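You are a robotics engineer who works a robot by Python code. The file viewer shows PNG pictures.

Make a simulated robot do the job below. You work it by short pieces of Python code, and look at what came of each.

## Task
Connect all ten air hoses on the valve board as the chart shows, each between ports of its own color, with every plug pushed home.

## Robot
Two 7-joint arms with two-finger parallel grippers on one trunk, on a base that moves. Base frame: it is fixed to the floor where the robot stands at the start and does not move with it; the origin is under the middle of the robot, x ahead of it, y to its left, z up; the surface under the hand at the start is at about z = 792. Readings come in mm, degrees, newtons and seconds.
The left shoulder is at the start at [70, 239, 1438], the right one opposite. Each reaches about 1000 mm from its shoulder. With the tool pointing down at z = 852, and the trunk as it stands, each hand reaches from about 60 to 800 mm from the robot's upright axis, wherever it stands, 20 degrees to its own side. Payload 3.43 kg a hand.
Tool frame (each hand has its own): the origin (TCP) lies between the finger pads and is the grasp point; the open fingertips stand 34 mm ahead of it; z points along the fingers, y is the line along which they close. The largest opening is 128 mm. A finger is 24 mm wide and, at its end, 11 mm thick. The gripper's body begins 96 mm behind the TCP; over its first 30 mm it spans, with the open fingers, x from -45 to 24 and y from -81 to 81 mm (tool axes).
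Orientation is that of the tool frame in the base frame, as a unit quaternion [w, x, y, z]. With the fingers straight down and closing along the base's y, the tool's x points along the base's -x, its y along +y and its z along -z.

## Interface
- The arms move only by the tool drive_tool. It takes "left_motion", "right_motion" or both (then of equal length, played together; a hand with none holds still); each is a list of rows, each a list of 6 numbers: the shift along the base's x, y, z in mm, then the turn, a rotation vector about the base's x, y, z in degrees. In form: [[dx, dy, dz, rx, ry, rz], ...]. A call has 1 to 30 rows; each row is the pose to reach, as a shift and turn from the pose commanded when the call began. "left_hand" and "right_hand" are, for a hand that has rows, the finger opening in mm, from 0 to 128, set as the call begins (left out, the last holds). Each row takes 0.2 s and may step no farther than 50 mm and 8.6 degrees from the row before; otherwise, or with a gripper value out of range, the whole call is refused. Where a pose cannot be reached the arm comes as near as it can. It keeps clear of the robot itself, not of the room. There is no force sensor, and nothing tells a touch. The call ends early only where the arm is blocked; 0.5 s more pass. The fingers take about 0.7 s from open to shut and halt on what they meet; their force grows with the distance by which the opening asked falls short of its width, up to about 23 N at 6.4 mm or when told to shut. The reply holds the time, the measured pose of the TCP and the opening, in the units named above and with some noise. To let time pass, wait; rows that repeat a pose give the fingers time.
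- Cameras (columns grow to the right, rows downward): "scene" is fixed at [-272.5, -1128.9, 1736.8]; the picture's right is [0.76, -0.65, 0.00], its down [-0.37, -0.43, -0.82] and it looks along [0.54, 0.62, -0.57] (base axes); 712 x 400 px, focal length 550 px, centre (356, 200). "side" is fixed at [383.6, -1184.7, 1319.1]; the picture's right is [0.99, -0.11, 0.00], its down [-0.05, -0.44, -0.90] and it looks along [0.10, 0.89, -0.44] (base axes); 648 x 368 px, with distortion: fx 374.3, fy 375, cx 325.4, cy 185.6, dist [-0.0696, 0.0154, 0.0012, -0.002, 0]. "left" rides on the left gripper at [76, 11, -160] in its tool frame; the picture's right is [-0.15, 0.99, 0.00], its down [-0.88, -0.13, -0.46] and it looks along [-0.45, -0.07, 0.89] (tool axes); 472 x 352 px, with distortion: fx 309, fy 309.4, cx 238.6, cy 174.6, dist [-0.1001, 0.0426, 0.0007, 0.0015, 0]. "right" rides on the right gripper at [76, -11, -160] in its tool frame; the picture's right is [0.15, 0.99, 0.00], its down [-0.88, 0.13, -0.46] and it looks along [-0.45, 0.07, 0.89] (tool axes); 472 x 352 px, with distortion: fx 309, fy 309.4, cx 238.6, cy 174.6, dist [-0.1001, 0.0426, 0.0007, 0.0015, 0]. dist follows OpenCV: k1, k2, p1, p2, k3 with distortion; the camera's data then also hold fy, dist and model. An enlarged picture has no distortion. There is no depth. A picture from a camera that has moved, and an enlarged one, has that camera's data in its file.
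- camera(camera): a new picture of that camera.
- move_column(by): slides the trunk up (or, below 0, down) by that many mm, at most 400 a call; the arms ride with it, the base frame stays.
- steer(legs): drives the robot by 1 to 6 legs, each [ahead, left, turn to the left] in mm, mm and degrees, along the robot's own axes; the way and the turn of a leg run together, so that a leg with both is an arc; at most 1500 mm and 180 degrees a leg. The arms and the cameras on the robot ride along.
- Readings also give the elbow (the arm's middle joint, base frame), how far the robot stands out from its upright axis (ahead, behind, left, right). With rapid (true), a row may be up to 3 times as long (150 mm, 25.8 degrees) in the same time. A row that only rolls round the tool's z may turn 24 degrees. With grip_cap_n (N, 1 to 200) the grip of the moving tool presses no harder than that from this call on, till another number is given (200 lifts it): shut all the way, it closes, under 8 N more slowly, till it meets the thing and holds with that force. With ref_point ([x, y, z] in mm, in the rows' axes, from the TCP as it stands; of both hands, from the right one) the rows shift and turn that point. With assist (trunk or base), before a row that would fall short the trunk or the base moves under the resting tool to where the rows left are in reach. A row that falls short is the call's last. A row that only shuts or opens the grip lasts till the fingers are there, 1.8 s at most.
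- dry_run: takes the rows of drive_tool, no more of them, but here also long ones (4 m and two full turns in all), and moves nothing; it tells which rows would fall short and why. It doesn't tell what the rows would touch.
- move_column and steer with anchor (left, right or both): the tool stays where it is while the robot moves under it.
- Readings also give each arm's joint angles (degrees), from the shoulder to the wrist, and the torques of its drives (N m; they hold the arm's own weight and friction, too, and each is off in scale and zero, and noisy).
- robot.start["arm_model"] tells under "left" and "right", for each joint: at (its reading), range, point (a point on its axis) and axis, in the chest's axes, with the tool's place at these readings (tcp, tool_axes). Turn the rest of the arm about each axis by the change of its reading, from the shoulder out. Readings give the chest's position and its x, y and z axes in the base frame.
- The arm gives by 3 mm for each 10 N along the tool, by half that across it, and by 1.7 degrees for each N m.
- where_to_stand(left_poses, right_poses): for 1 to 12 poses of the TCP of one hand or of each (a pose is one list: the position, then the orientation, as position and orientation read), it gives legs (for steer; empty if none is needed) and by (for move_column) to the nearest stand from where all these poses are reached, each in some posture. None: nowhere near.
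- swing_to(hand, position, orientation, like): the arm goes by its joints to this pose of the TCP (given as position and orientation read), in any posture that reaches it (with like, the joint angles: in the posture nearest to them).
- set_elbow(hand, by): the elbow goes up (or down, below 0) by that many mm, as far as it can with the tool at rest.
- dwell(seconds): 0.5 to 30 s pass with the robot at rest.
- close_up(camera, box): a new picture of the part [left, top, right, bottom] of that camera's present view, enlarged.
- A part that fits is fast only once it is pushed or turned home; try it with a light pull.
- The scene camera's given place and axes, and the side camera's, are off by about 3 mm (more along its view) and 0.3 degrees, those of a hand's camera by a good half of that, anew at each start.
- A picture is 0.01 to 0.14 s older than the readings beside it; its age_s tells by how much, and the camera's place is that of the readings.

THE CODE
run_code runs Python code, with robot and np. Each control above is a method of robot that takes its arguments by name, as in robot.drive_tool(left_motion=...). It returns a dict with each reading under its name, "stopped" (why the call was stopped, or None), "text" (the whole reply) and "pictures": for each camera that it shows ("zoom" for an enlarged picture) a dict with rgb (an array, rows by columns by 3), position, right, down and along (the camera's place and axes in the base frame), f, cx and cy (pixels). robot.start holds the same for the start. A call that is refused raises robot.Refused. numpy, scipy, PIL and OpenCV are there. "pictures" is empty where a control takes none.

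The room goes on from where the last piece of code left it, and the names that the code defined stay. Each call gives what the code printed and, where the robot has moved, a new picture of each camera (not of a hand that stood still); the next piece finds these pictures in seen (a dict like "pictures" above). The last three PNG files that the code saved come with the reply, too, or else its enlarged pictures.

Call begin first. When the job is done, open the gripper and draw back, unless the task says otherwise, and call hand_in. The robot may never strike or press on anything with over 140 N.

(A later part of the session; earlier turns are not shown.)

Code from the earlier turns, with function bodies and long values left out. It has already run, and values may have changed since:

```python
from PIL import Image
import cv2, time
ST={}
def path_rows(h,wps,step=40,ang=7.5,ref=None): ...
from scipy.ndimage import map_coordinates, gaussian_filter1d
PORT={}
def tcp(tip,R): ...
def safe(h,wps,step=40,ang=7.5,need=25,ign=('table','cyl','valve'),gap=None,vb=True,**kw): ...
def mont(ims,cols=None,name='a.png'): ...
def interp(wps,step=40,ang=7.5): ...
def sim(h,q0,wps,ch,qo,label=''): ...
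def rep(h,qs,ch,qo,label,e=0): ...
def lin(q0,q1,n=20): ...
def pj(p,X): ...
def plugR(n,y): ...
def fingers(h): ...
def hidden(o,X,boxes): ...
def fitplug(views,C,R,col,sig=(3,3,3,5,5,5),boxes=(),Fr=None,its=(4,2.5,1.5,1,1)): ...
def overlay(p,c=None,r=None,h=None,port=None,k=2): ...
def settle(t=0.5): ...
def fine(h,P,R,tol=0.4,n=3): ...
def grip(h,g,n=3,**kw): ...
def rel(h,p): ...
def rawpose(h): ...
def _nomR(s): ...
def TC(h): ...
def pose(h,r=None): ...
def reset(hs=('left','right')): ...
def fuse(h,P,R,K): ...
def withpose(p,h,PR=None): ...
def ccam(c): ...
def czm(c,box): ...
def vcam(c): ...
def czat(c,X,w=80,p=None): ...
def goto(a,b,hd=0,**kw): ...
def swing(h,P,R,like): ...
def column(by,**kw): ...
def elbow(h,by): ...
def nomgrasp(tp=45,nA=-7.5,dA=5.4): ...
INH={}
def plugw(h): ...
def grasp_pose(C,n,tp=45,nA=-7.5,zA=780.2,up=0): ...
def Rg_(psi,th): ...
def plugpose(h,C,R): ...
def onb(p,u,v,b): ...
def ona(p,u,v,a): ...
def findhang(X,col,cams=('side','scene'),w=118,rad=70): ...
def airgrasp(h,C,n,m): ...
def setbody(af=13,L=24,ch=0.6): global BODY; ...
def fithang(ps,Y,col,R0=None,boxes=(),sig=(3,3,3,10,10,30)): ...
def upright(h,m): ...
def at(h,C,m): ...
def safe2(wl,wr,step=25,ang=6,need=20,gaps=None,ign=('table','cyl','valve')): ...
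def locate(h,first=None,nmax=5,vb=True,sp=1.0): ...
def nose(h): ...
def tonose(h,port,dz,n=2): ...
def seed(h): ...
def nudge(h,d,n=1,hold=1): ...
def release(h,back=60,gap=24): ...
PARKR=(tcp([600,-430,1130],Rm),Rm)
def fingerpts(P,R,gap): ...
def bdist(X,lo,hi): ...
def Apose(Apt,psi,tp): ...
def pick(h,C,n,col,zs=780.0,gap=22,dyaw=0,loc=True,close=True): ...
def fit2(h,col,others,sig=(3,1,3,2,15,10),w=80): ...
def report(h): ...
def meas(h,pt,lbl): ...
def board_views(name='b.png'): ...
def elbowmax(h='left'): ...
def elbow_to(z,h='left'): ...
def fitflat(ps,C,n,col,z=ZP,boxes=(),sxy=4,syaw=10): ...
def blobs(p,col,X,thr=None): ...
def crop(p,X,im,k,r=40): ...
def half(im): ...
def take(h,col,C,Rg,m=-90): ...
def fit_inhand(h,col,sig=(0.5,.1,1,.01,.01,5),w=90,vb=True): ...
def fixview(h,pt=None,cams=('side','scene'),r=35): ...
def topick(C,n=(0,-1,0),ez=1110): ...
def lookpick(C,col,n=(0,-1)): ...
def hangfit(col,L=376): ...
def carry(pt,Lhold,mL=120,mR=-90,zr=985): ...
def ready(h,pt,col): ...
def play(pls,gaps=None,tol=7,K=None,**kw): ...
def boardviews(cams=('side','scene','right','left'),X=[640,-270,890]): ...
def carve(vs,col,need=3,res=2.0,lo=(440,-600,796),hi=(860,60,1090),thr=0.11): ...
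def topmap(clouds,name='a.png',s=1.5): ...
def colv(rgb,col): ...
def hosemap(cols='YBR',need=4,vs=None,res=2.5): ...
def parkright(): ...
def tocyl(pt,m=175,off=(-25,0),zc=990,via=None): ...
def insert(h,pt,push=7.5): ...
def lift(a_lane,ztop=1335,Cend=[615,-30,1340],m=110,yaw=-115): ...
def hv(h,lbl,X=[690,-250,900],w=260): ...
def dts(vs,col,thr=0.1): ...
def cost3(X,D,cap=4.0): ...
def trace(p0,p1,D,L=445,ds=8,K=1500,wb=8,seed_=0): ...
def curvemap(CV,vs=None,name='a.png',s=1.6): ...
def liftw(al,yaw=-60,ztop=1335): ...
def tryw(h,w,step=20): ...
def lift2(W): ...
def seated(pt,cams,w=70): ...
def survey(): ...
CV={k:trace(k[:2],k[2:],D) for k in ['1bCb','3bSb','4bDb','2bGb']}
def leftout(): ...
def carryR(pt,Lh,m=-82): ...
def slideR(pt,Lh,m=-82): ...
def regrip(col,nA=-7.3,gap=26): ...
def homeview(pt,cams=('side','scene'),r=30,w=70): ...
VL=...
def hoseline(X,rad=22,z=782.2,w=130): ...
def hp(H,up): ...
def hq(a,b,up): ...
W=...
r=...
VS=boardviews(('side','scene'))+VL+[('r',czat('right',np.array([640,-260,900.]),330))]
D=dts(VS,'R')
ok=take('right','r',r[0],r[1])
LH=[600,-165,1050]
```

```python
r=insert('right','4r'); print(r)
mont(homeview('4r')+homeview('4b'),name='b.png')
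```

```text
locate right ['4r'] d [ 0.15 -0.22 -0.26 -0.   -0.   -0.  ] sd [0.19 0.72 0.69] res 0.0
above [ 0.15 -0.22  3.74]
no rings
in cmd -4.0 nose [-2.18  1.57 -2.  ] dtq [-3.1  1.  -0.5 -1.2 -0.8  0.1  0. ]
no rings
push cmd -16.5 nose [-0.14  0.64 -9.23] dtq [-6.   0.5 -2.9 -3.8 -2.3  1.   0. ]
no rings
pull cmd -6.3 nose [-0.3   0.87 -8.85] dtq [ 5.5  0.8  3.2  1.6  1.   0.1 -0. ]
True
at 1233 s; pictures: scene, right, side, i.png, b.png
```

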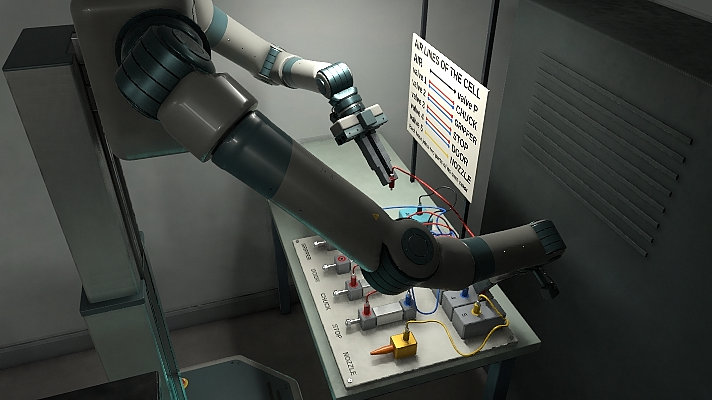

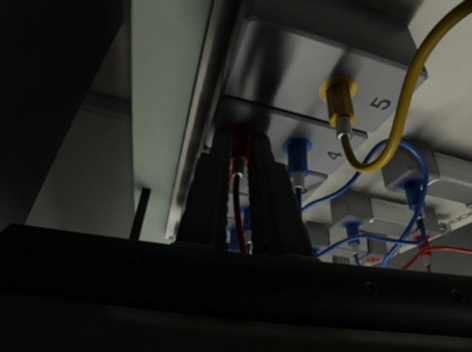

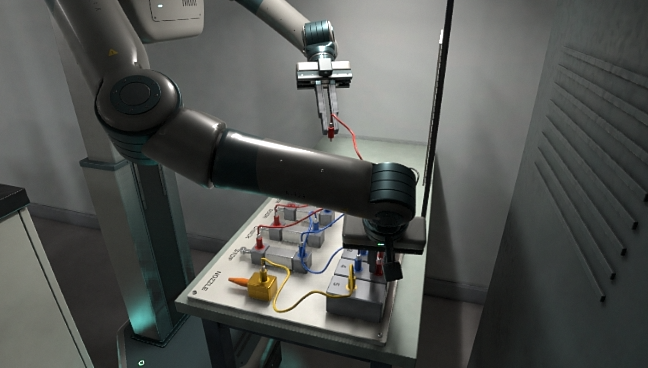

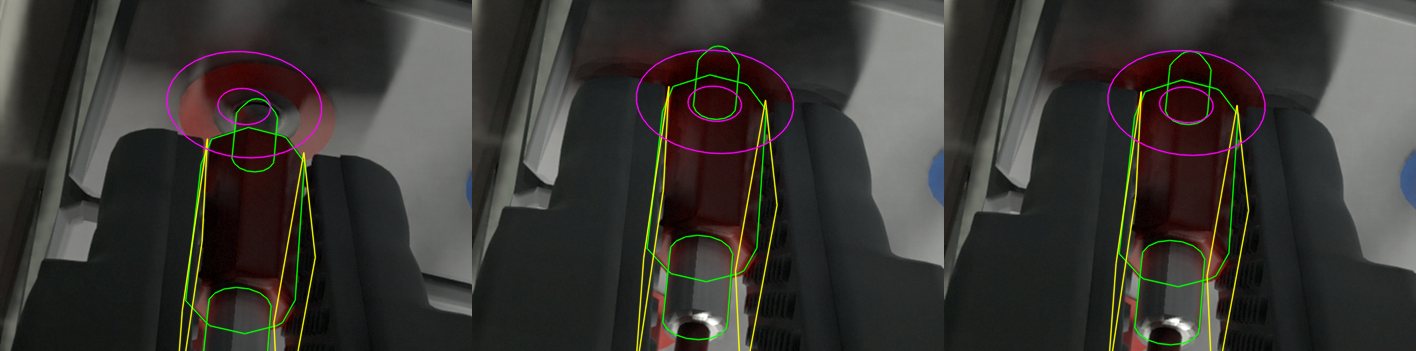

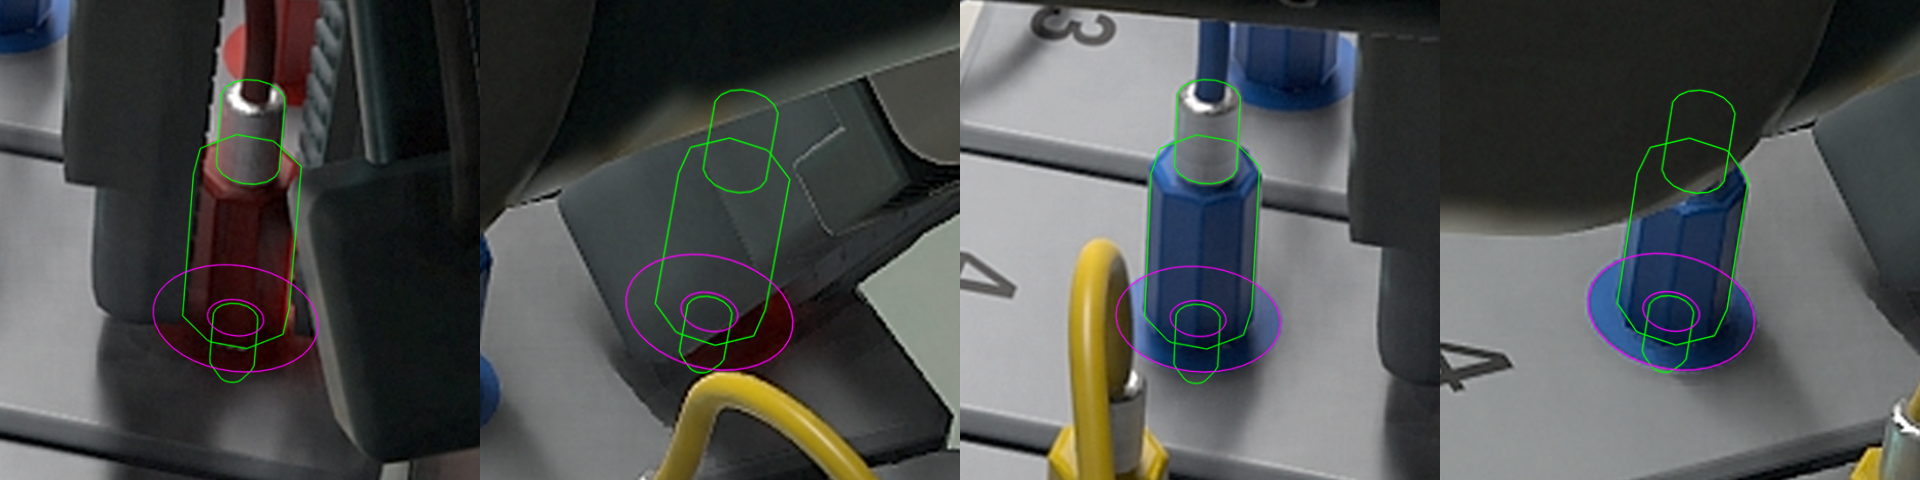

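```python
release('right',110,gap=20)
X=PORT['Dr']
if parkright():
    if safe('left',[at('left',[542,-168,990],135),at('left',[499,-152,922],160)],step=18):
        settle(1); mont([czat('side',np.array([620,-250,910.]),240),czat('right',np.array([620,-250,900.]),220)],name='b.png')
```

```text
left pred [  7.  20. -69. 127. -21. -81.  51.] got [  5.  20. -68. 126. -22. -80.  50.] {'cyl': 90} el [ 211.  227. 1033.]
at 1244 s; pictures: scene, right, left, side, b.png
```

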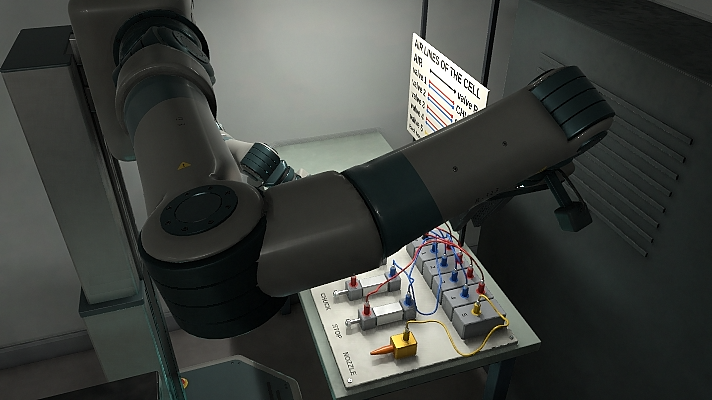

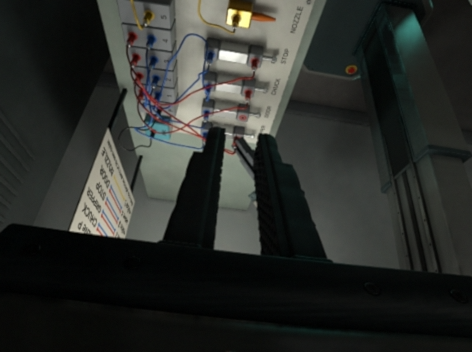

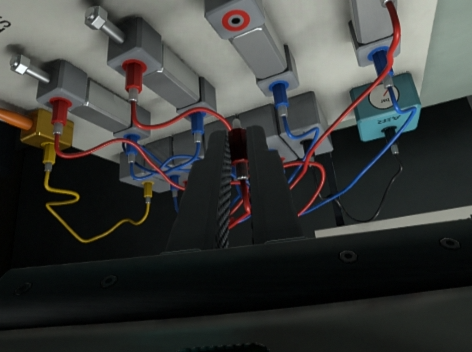

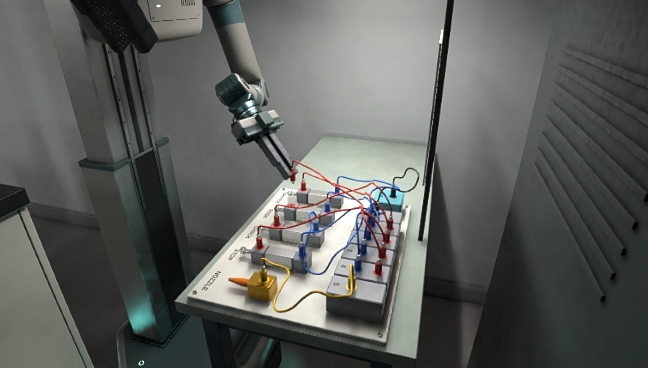

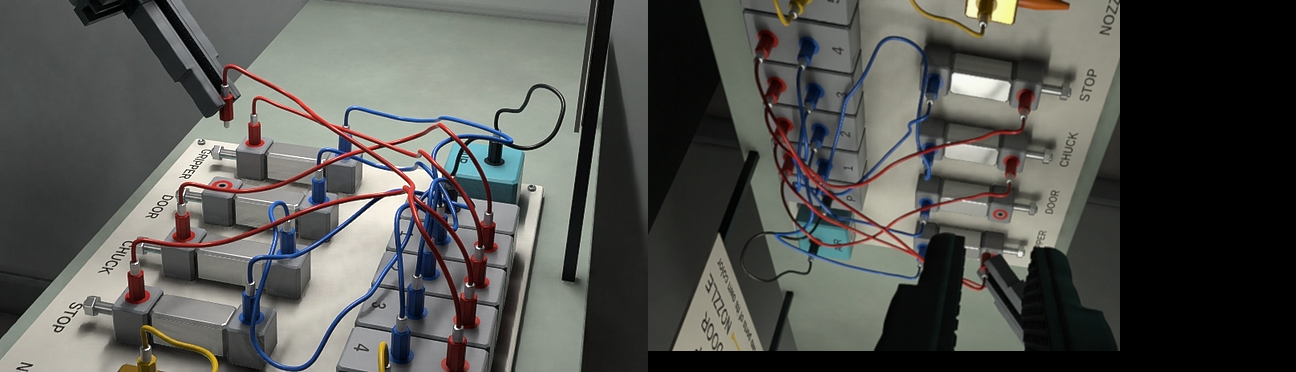

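```python
if safe('left',[at('left',X+[3,-3,62],165),at('left',X+[0,0,34],165)],step=10):
    ready('left','Dr','r'); mont([czat('side',np.array([620,-250,900.]),240)],name='b.png')
```

```text
left pred [  1.  20. -67. 118. -29. -74.  57.] got [  1.  20. -68. 118. -29. -74.  58.] {'table': 78, 'cyl': 29} el [ 179.  230. 1029.]
locate left ['Dr'] d [-0.06  0.32 -0.26  0.    0.    0.  ] sd [0.82 0.3  0.53] res 0.0
inhand left dx [ 0.03 -0.02 -0.05  0.    0.   -0.74] [21] 0.05 1.0
left tilt 45.0 corners n [np.float64(-7.9), np.float64(9.1)] c [-2.1  -0.7  35.28]
[-0.53 -0.15 13.04]
at 1247 s; pictures: scene, left, side, a.png, b.png
```

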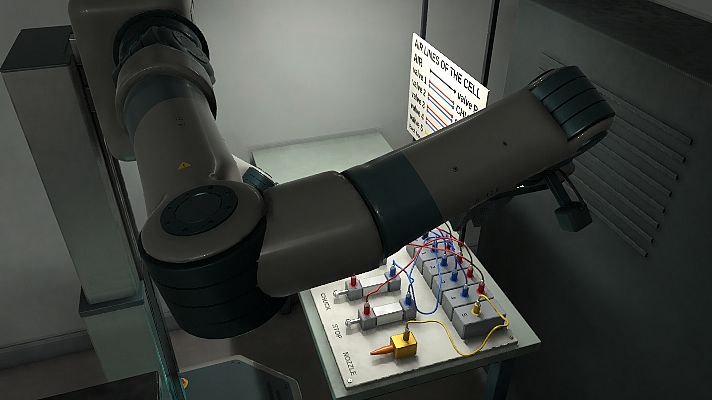

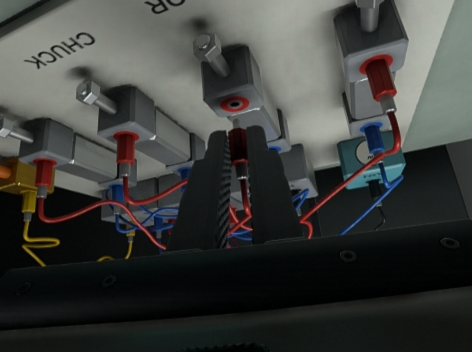

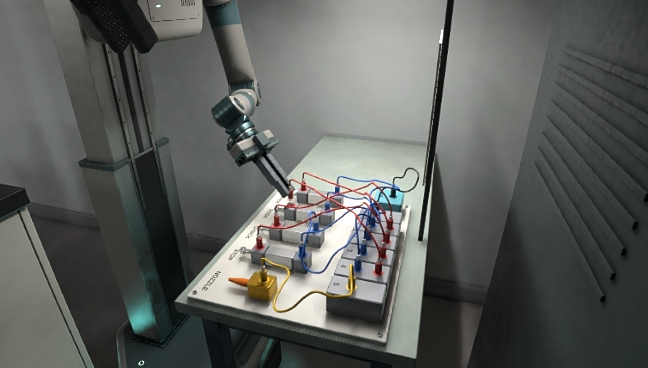

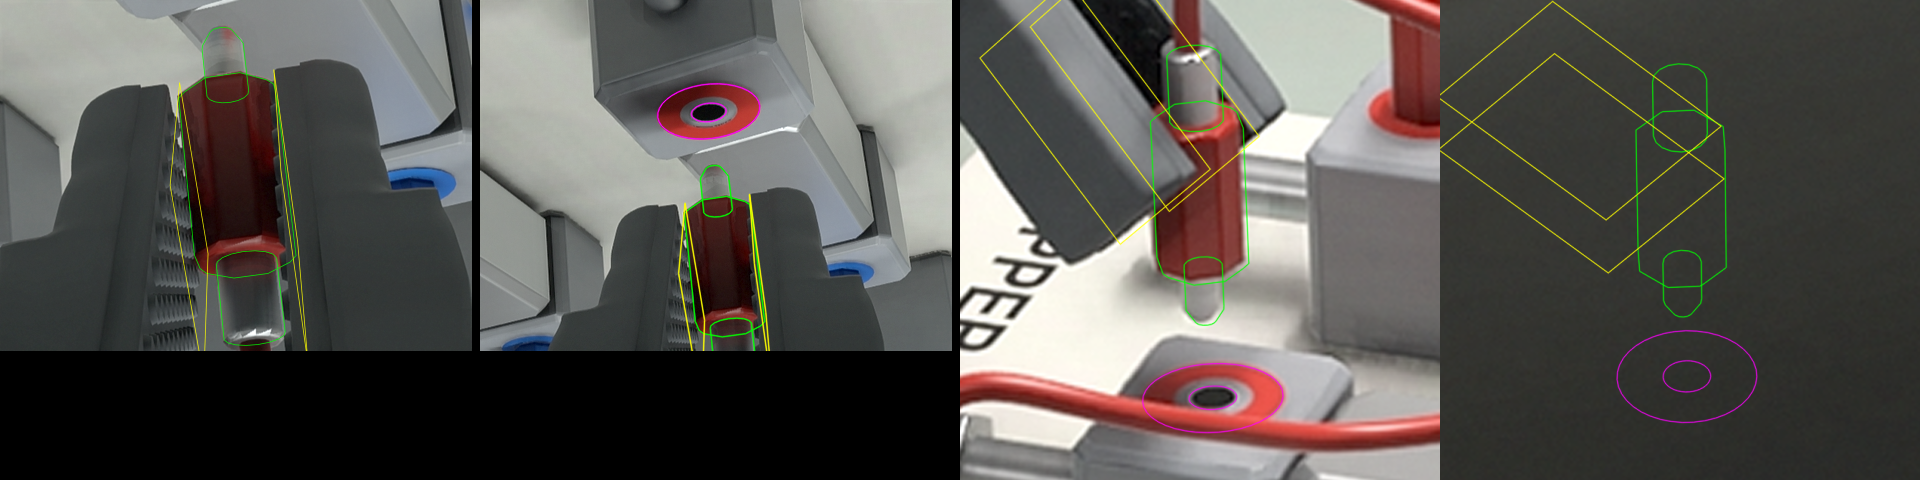

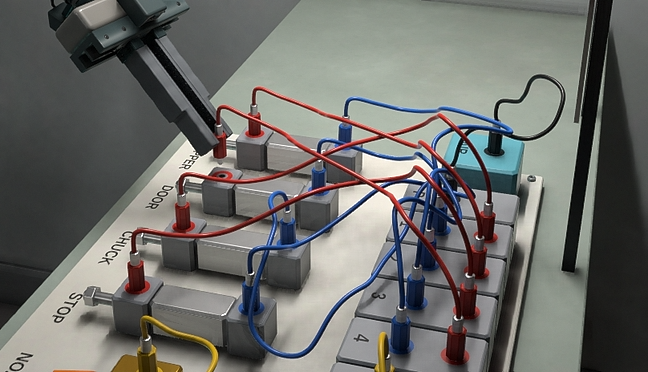

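```python
r=insert('left','Dr'); print(r)
mont(homeview('Dr',('side',))+homeview('Gr',('side',))+homeview('Cr',('side',))+homeview('Sr',('side',)),name='b.png')
```

```text
locate left ['Dr'] d [-0.02  0.06 -0.06  0.    0.    0.  ] sd [0.83 0.3  0.49] res 0.0
above [-0.02  0.06  3.94]
no rings
in cmd -4.0 nose [-0.05 -1.46 -0.74] dtq [-0.8  1.1 -1.8 -2.7  0.5 -0.4 -0.2]
NOT IN
False
at 1250 s; pictures: scene, left, side, i.png, b.png
```

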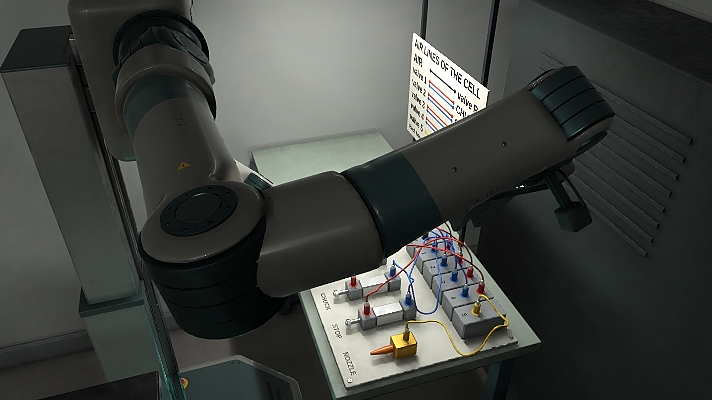

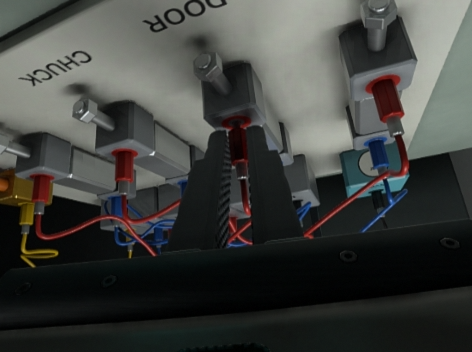

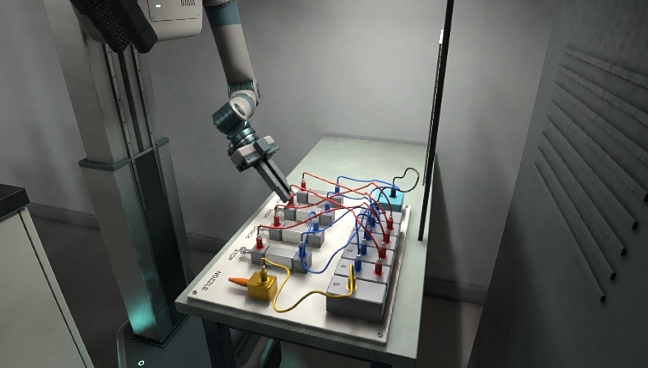

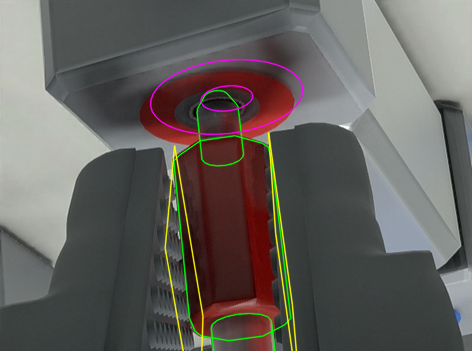

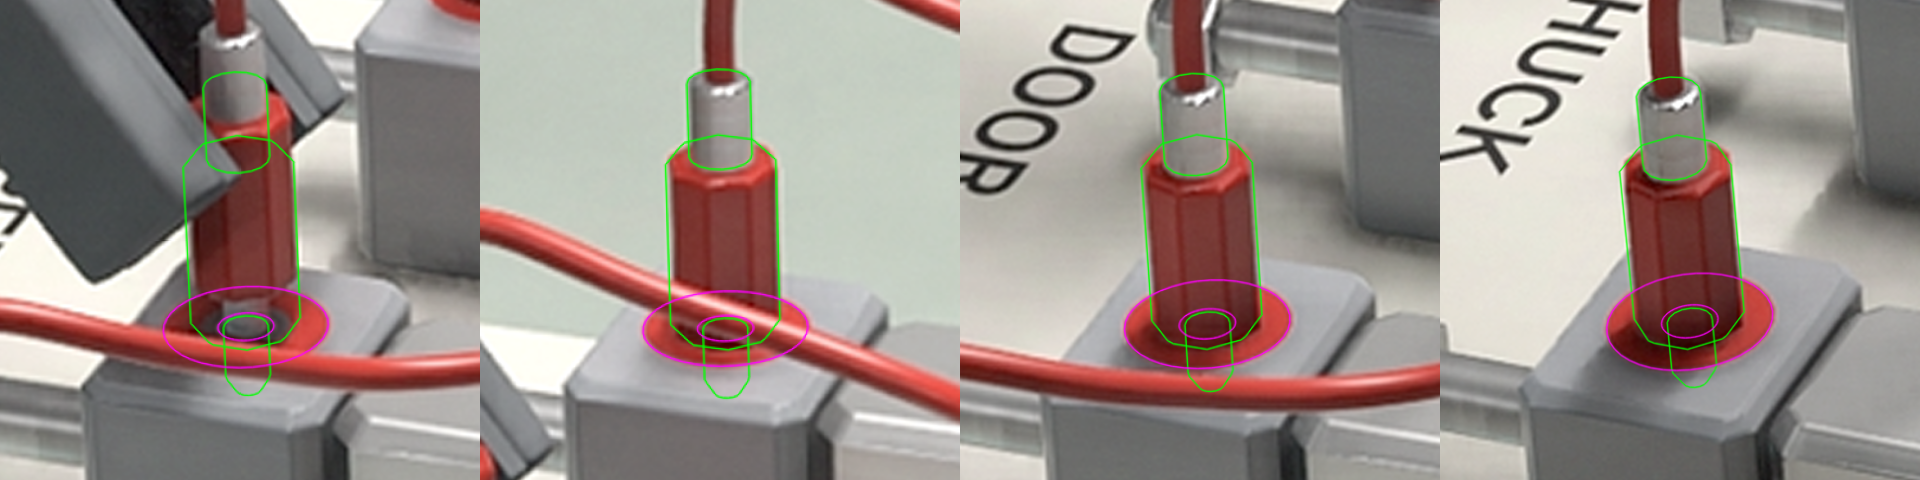

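```python
t0=np.array(ST['left_joint torques'])
nudge('left',[0,0,-12.5],6); settle(); print((np.array(ST['left_joint torques'])-t0).round(1)); ims=homeview('Dr',('side',))
nudge('left',[0,0,10.2],4); settle(); print((np.array(ST['left_joint torques'])-t0).round(1)); ims+=homeview('Dr',('side',))
nudge('left',[0,0,-9],4); nudge('left',[0,0,5.5],3); seed('left'); settle(); ims+=homeview('Dr',('side',))
mont(ims,name='b.png')
```

```text
[-2.7  0.8  0.1 -3.9  1.5 -0.8  0.1]
[ 4.3 -4.5  2.8  6.5 -1.9  1.4  0.1]
at 1256 s; pictures: scene, left, side, b.png
```

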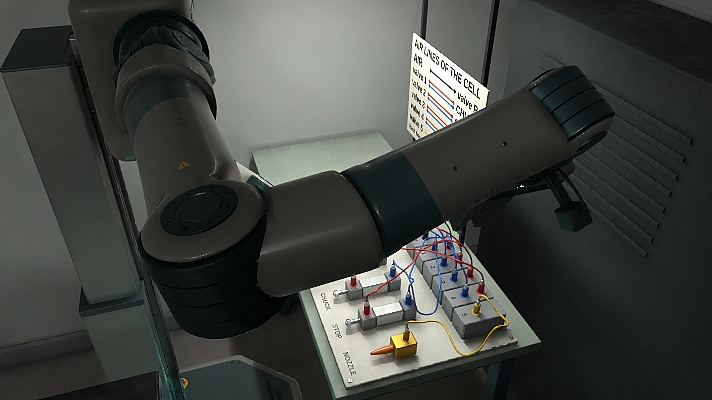

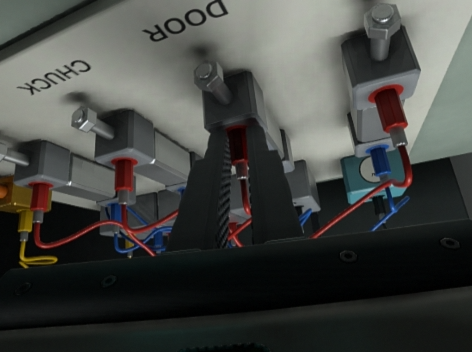

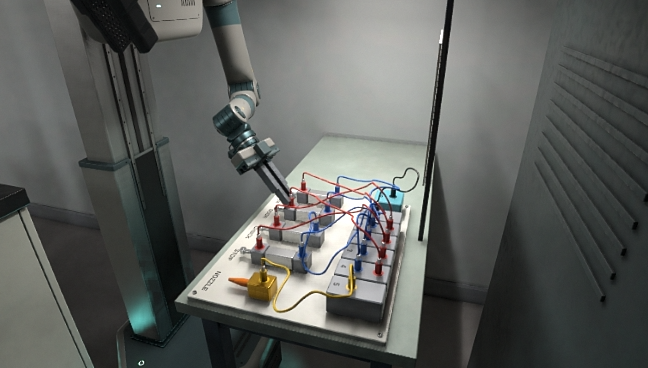

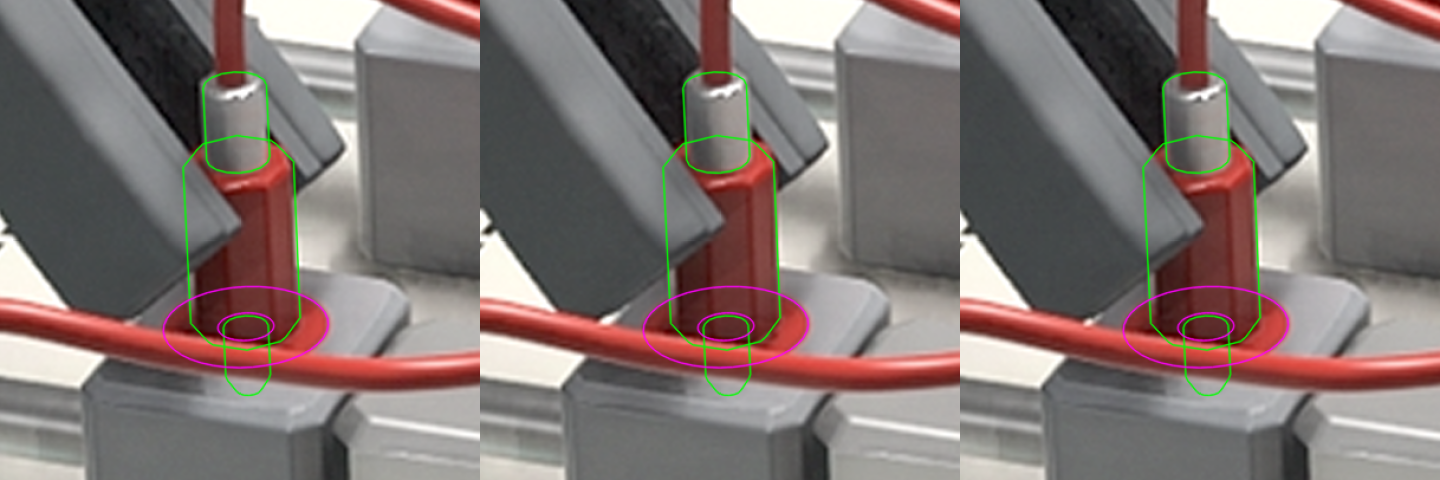

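```python
release('left',90)
R=Rg_(145,-40)
safe('left',[(tcp([470,-130,990],R),R)],vb=False)
def tile(pt,c,r=27,w=70,sz=380):
    i=cv2.resize(homeview(pt,(c,),r,w)[0],(sz,sz),interpolation=cv2.INTER_AREA); cv2.putText(i,pt+' '+c,(6,22),0,.7,(255,255,0),2); return i
V10=['Ak','Pk','1b','2b','3b','4b','5y','1r','2r','3r']; C10=['4r','Gb','Db','Cb','Sb','Gr','Dr','Cr','Sr','Ny']
mont([tile(p,'side') for p in V10],5,name='a.png'); mont([tile(p,'side') for p in C10],5,name='b.png')
```

```text
at 1261 s; pictures: scene, left, side, a.png, b.png
```

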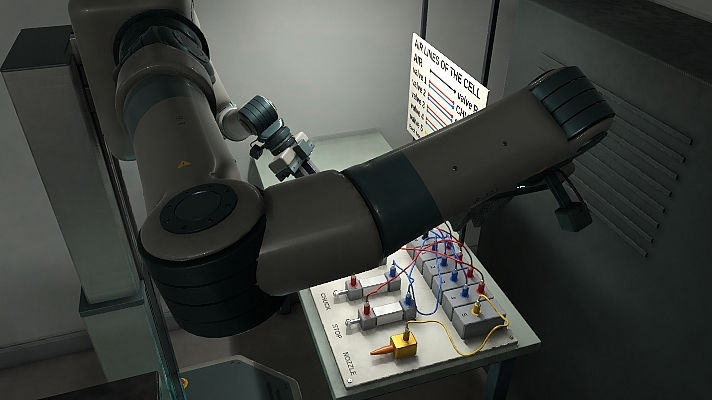

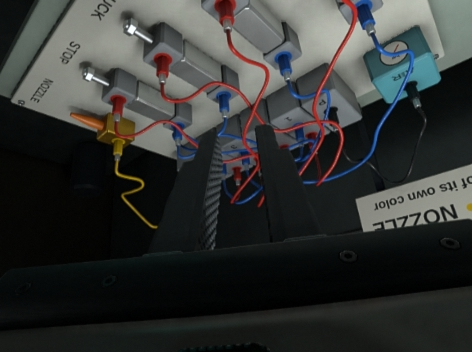

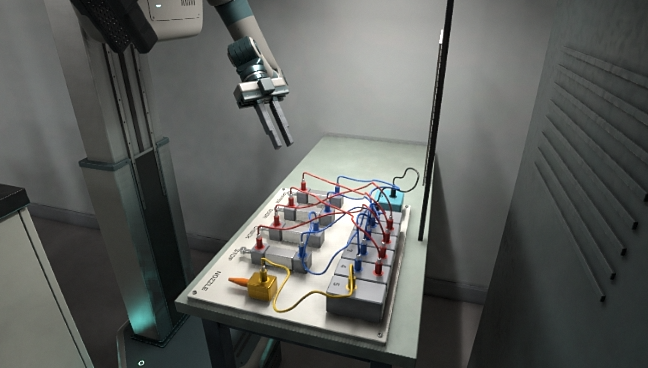

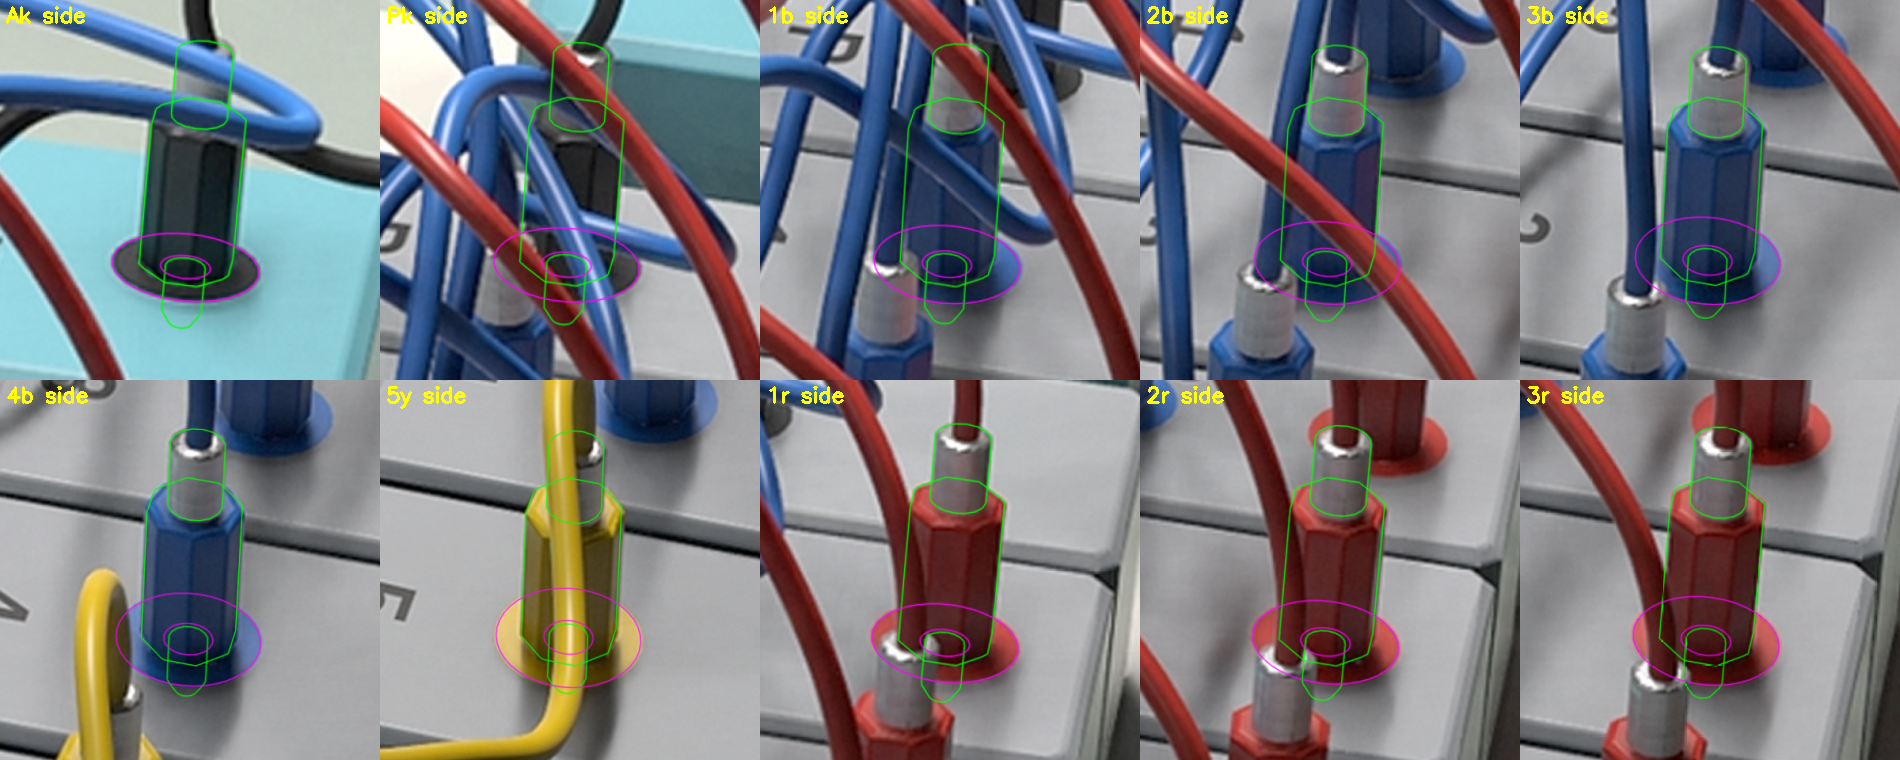

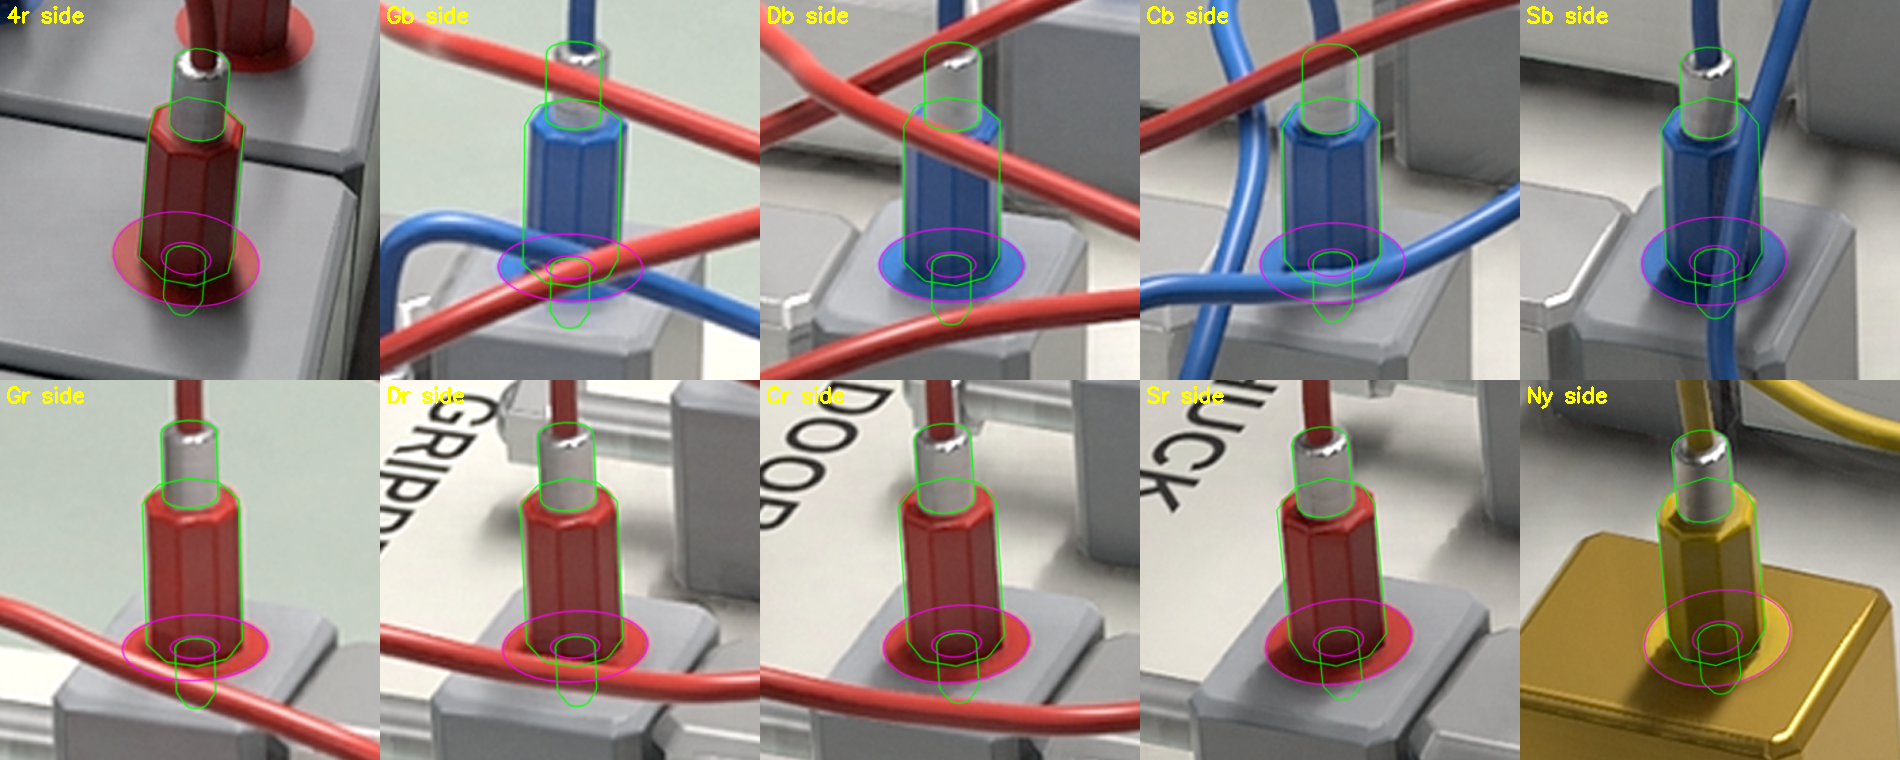

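```python
def latfit(h,pt):
    P,R=pose(h); C=PORT[pt]+[0,0,12]; Rg=plugR([0,0,-1],R[:,1]); z=czat(h,C,110); col=pt[-1]
    # lateral offset from the body's side edges at mid height
    y=R[:,1]*[1,1,0]; y/=np.linalg.norm(y); s=np.arange(-11,11.01,.05); v=colv(z['rgb'],col); out=[]
    for dz in (1,3,5,7):
        uv=pj(z,C+[0,0,dz]+s[:,None]*y); pr=map_coordinates(v,[uv[:,1],uv[:,0]],order=1); m_=pr>0.5*np.median(pr[np.abs(s)<3])
        i0=i1=len(s)//2
        while i0>0 and m_[i0-1]: i0-=1
        while i1<len(s)-1 and m_[i1+1]: i1+=1
        out.append(((s[i0]+s[i1])/2,s[i1]-s[i0]))
    out=np.array(out); print('lat',out.round(2).tolist())
    return np.median(out[:,0]),y,overlay(z,C,Rg,h,PORT[pt],k=1)
h='left'; pt='Gb'; INH[h]=nomgrasp(45,-8.7,6.1); P,R=at(h,PORT[pt]+[0,0,12],138)
if safe(h,[(tcp([500,-60,990],R),R),(P-R[:,2]*90+[0,0,15],R),(P-R[:,2]*28,R)],gap=30,step=20):
    settle(1); seed(h); d,y,im=latfit(h,pt); mont([im,czat('side',PORT[pt]+[0,0,30],110)])
```

```text
left pred [ 15.  44. -63. 115.  10. -41.  32.] got [ 14.  44. -63. 115.  10. -40.  32.] {'wall': 67, 'table': 77, 'cyl': 28, 'valve': 105} el [ 253.  386. 1126.]
lat [[0.68, 12.65], [0.7, 12.7], [0.75, 12.7], [0.88, 12.85]]
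at 1266 s; pictures: scene, left, side, a.png
```

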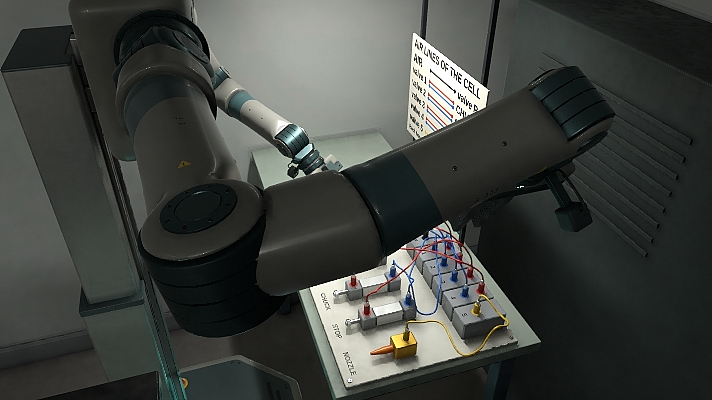

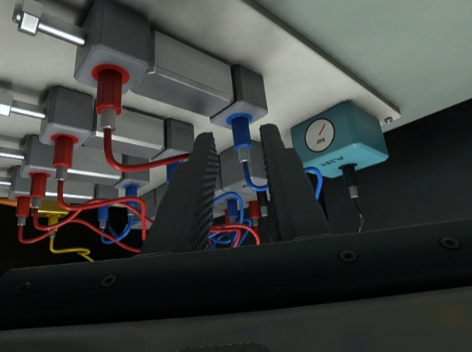

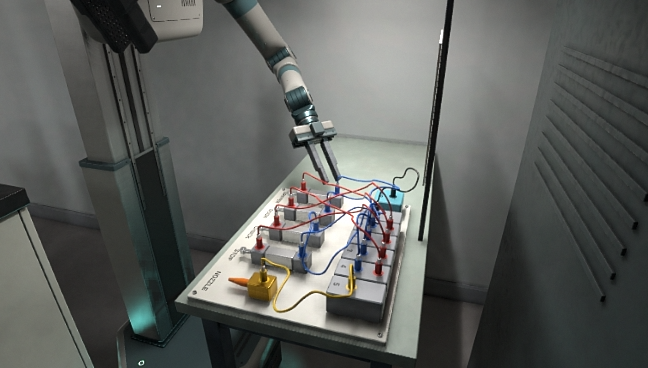

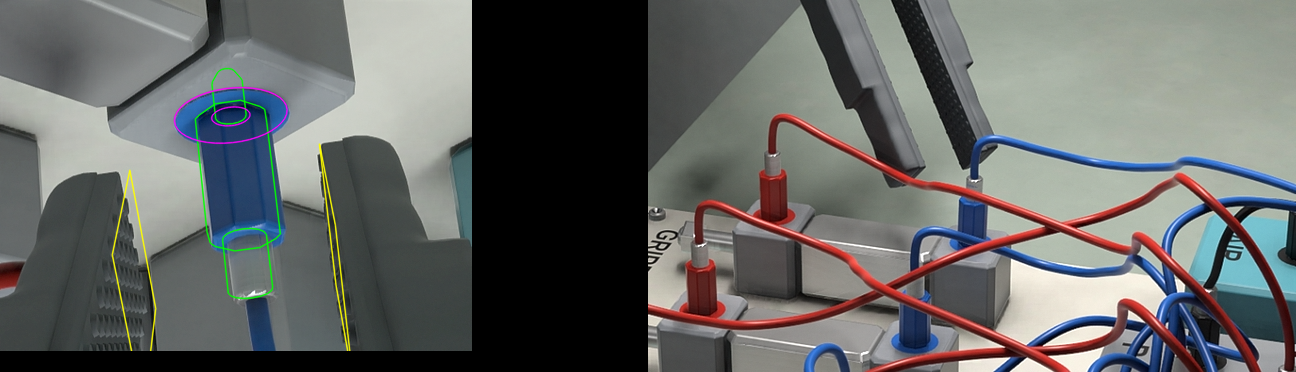

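```python
def repush(h,pt,P,R,d,y):
    play({h:path_rows(h,[(P+d*y,R)],7)},K=0); settle()
    d2,y,im=latfit(h,pt); e=(PORT[pt]+[0,0,12]+d2*y-plugw(h)[0])@y; print('lateral left over',round(e,2))
    if abs(e)>3: mont([im]); return False
    if abs(e)>0.3: nudge(h,e*y); settle()
    ims=[tile(pt,'side')]; grip(h,16,2); grip(h,0); settle(); print('gap',ST[h+'_finger_gap']); t0=np.array(ST[h+'_joint torques']); ims.append(tile(pt,'side'))
    for dz,lbl in [(-7,'push'),(9.2,'pull'),(-8.2,'push'),(5.5,'rest')]:
        nudge(h,[0,0,dz],4); settle(); print(lbl,(np.array(ST[h+'_joint torques'])-t0).round(1))
        if lbl!='rest': ims.append(tile(pt,'side'))
    seed(h); mont(ims,name='i.png'); Image.fromarray(im).save('b.png'); return True
print(repush('left','Gb',P,R,d,y))
```

```text
lat [[0.3, 12.5], [0.38, 12.65], [0.43, 12.65], [0.4, 12.7]]
lateral left over -0.34
gap 12.0
push [-3.6 -1.5 -3.4 -4.5  0.6 -1.6  0. ]
pull [ 4.4 -4.3  2.7  4.9 -0.2  1.7 -0. ]
push [-1.6 -2.8 -1.7 -1.7  0.3 -0.6 -0. ]
rest [ 1.  -1.6 -0.7  1.6 -0.   0.1  0. ]
True
at 1278 s; pictures: scene, left, side, i.png, b.png
```

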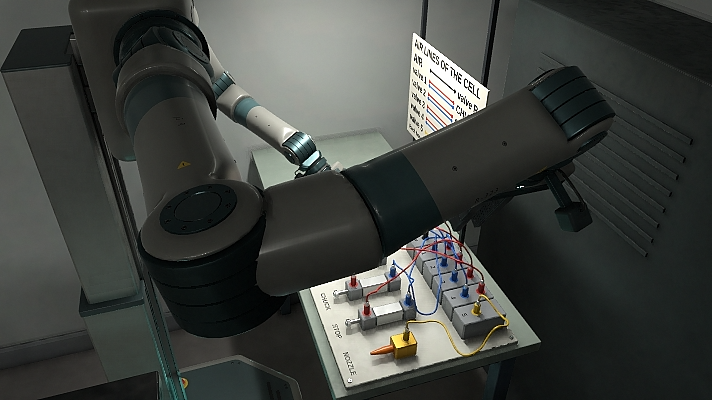

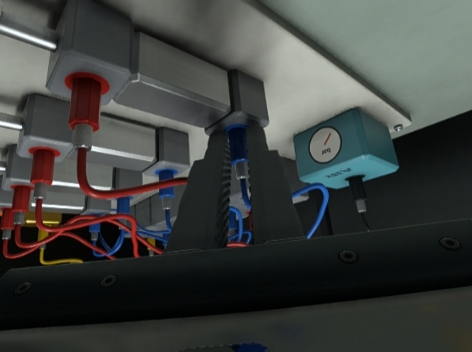

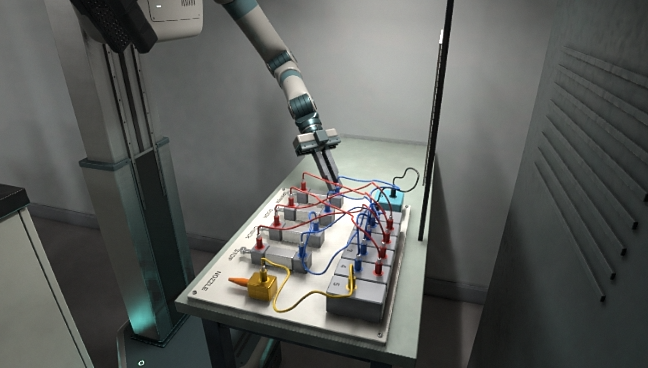

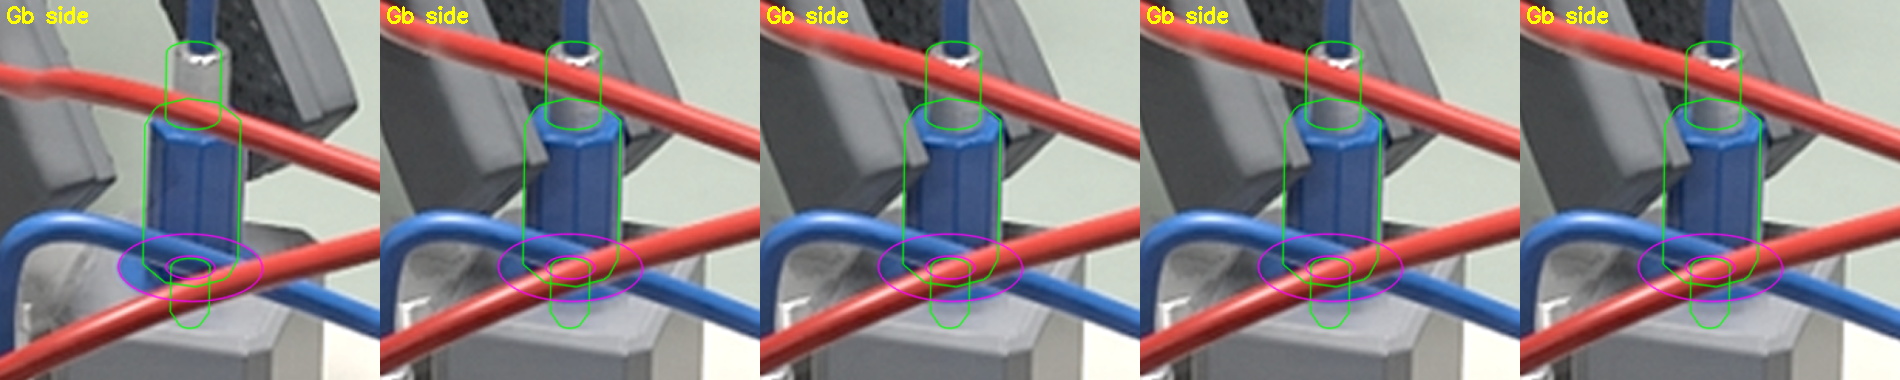

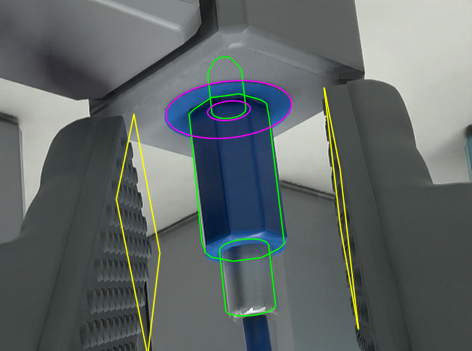

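```python
release('left',100,gap=22)
h='left'; pt='Ny'; INH[h]=nomgrasp(45,-8.7,6.1); P,R=at(h,PORT[pt]+[0,0,12],172); Ra=Rg_(145,-40)
w=[(tcp([500,-100,1000],Ra),Ra),(tcp([490,-330,1000],Ra),Ra),(P-R[:,2]*90+[0,0,25],R),(P-R[:,2]*28,R)]
tryw(h,w)
if safe(h,w,gap=30,step=20):
    settle(1); seed(h); d,y,im=latfit(h,pt); mont([im,czat('side',PORT[pt]+[0,0,30],130)])
```

```text
{'wall': 75, 'table': 75, 'cyl': 26} 0.0 [ 11. -20. -80.  71. -35. -96.  35.] [ 21.  50. -61. 142.  10. -49.  74.] [ 14. -20. -78.  71. -33. -80.  74.]
DRY: left hand would fall short: row 26, 27, 28, 29, 30 (row 26: the arm would meet the robot's body; short by 17.0 mm and 4.0 degrees; no clear posture reaches the last pose from here; it does with the base -71.0 mm ahead and -71.0 to the left; it does with the tool turned by [-9.0, 5.0, -11.0] degrees about the base axes; with assist the robot looks for a place from which the rows are in reach)
left pred [ 14. -20. -78.  71. -33. -80.  74.] got [ 11.  52. -61. 127.  10. -44.  34.] {'wall': 75, 'table': 75, 'cyl': 26} el [ 233.  431. 1163.]
at 1281 s; pictures: scene, left, side
```

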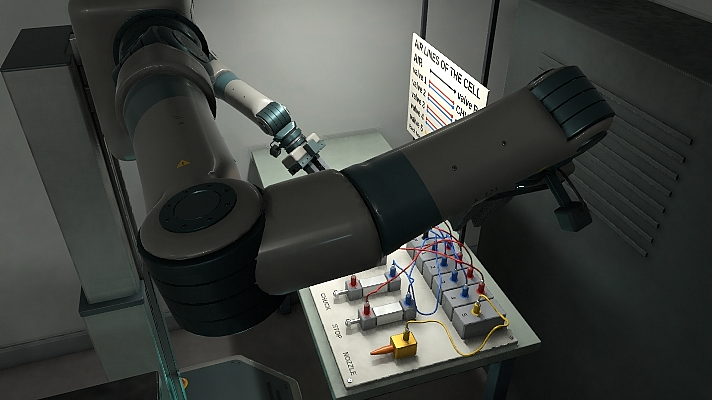

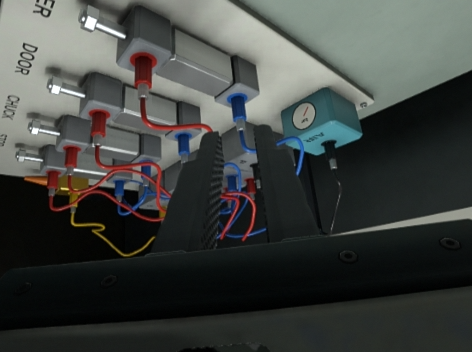

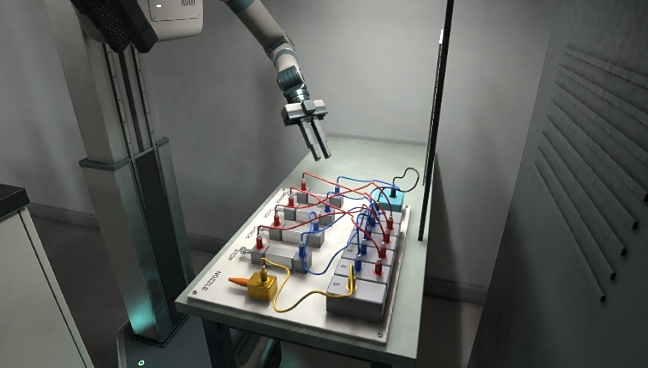

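```python
Ra=Rg_(130,-30); safe('left',[(tcp([570,40,1060],Ra),Ra)],gap=60)
h='right'; pt='Ny'; P,R=at(h,PORT[pt]+[0,0,12.5],-140)
w=[PARKR,(P-R[:,2]*170+[20,0,20],R),(P-R[:,2]*28,R)]
tryw(h,w)
if safe(h,w,gap=30,step=25):
    settle(1); seed(h); d,y,im=latfit(h,pt); mont([im,czat('side',PORT[pt]+[0,0,30],130)])
```

```text
left pred [ 43.  57. -62. 136.  53. -70.  23.] got [ 42.  57. -61. 136.  52. -70.  22.] {'wall': 43, 'cyl': 114} el [ 342.  451. 1258.]
{'table': 83, 'cyl': 34} 0.0 [ 10.  65. -55. 104.  36. -90. -73.] [ 44.  90. -33. 135. 123. -37.  21.] [ 10.  65. -55. 118.  36. -39.  17.]
right pred [ 10.  65. -55. 118.  36. -39.  16.] got [ 11.  65. -56. 118.  36. -39.  18.] {'table': 83, 'cyl': 34} el [ 218. -748. 1244.]
lat [[0.38, 12.35], [0.95, 11.5], [1.03, 11.45], [0.95, 11.7]]
at 1289 s; pictures: scene, right, left, side, a.png
```

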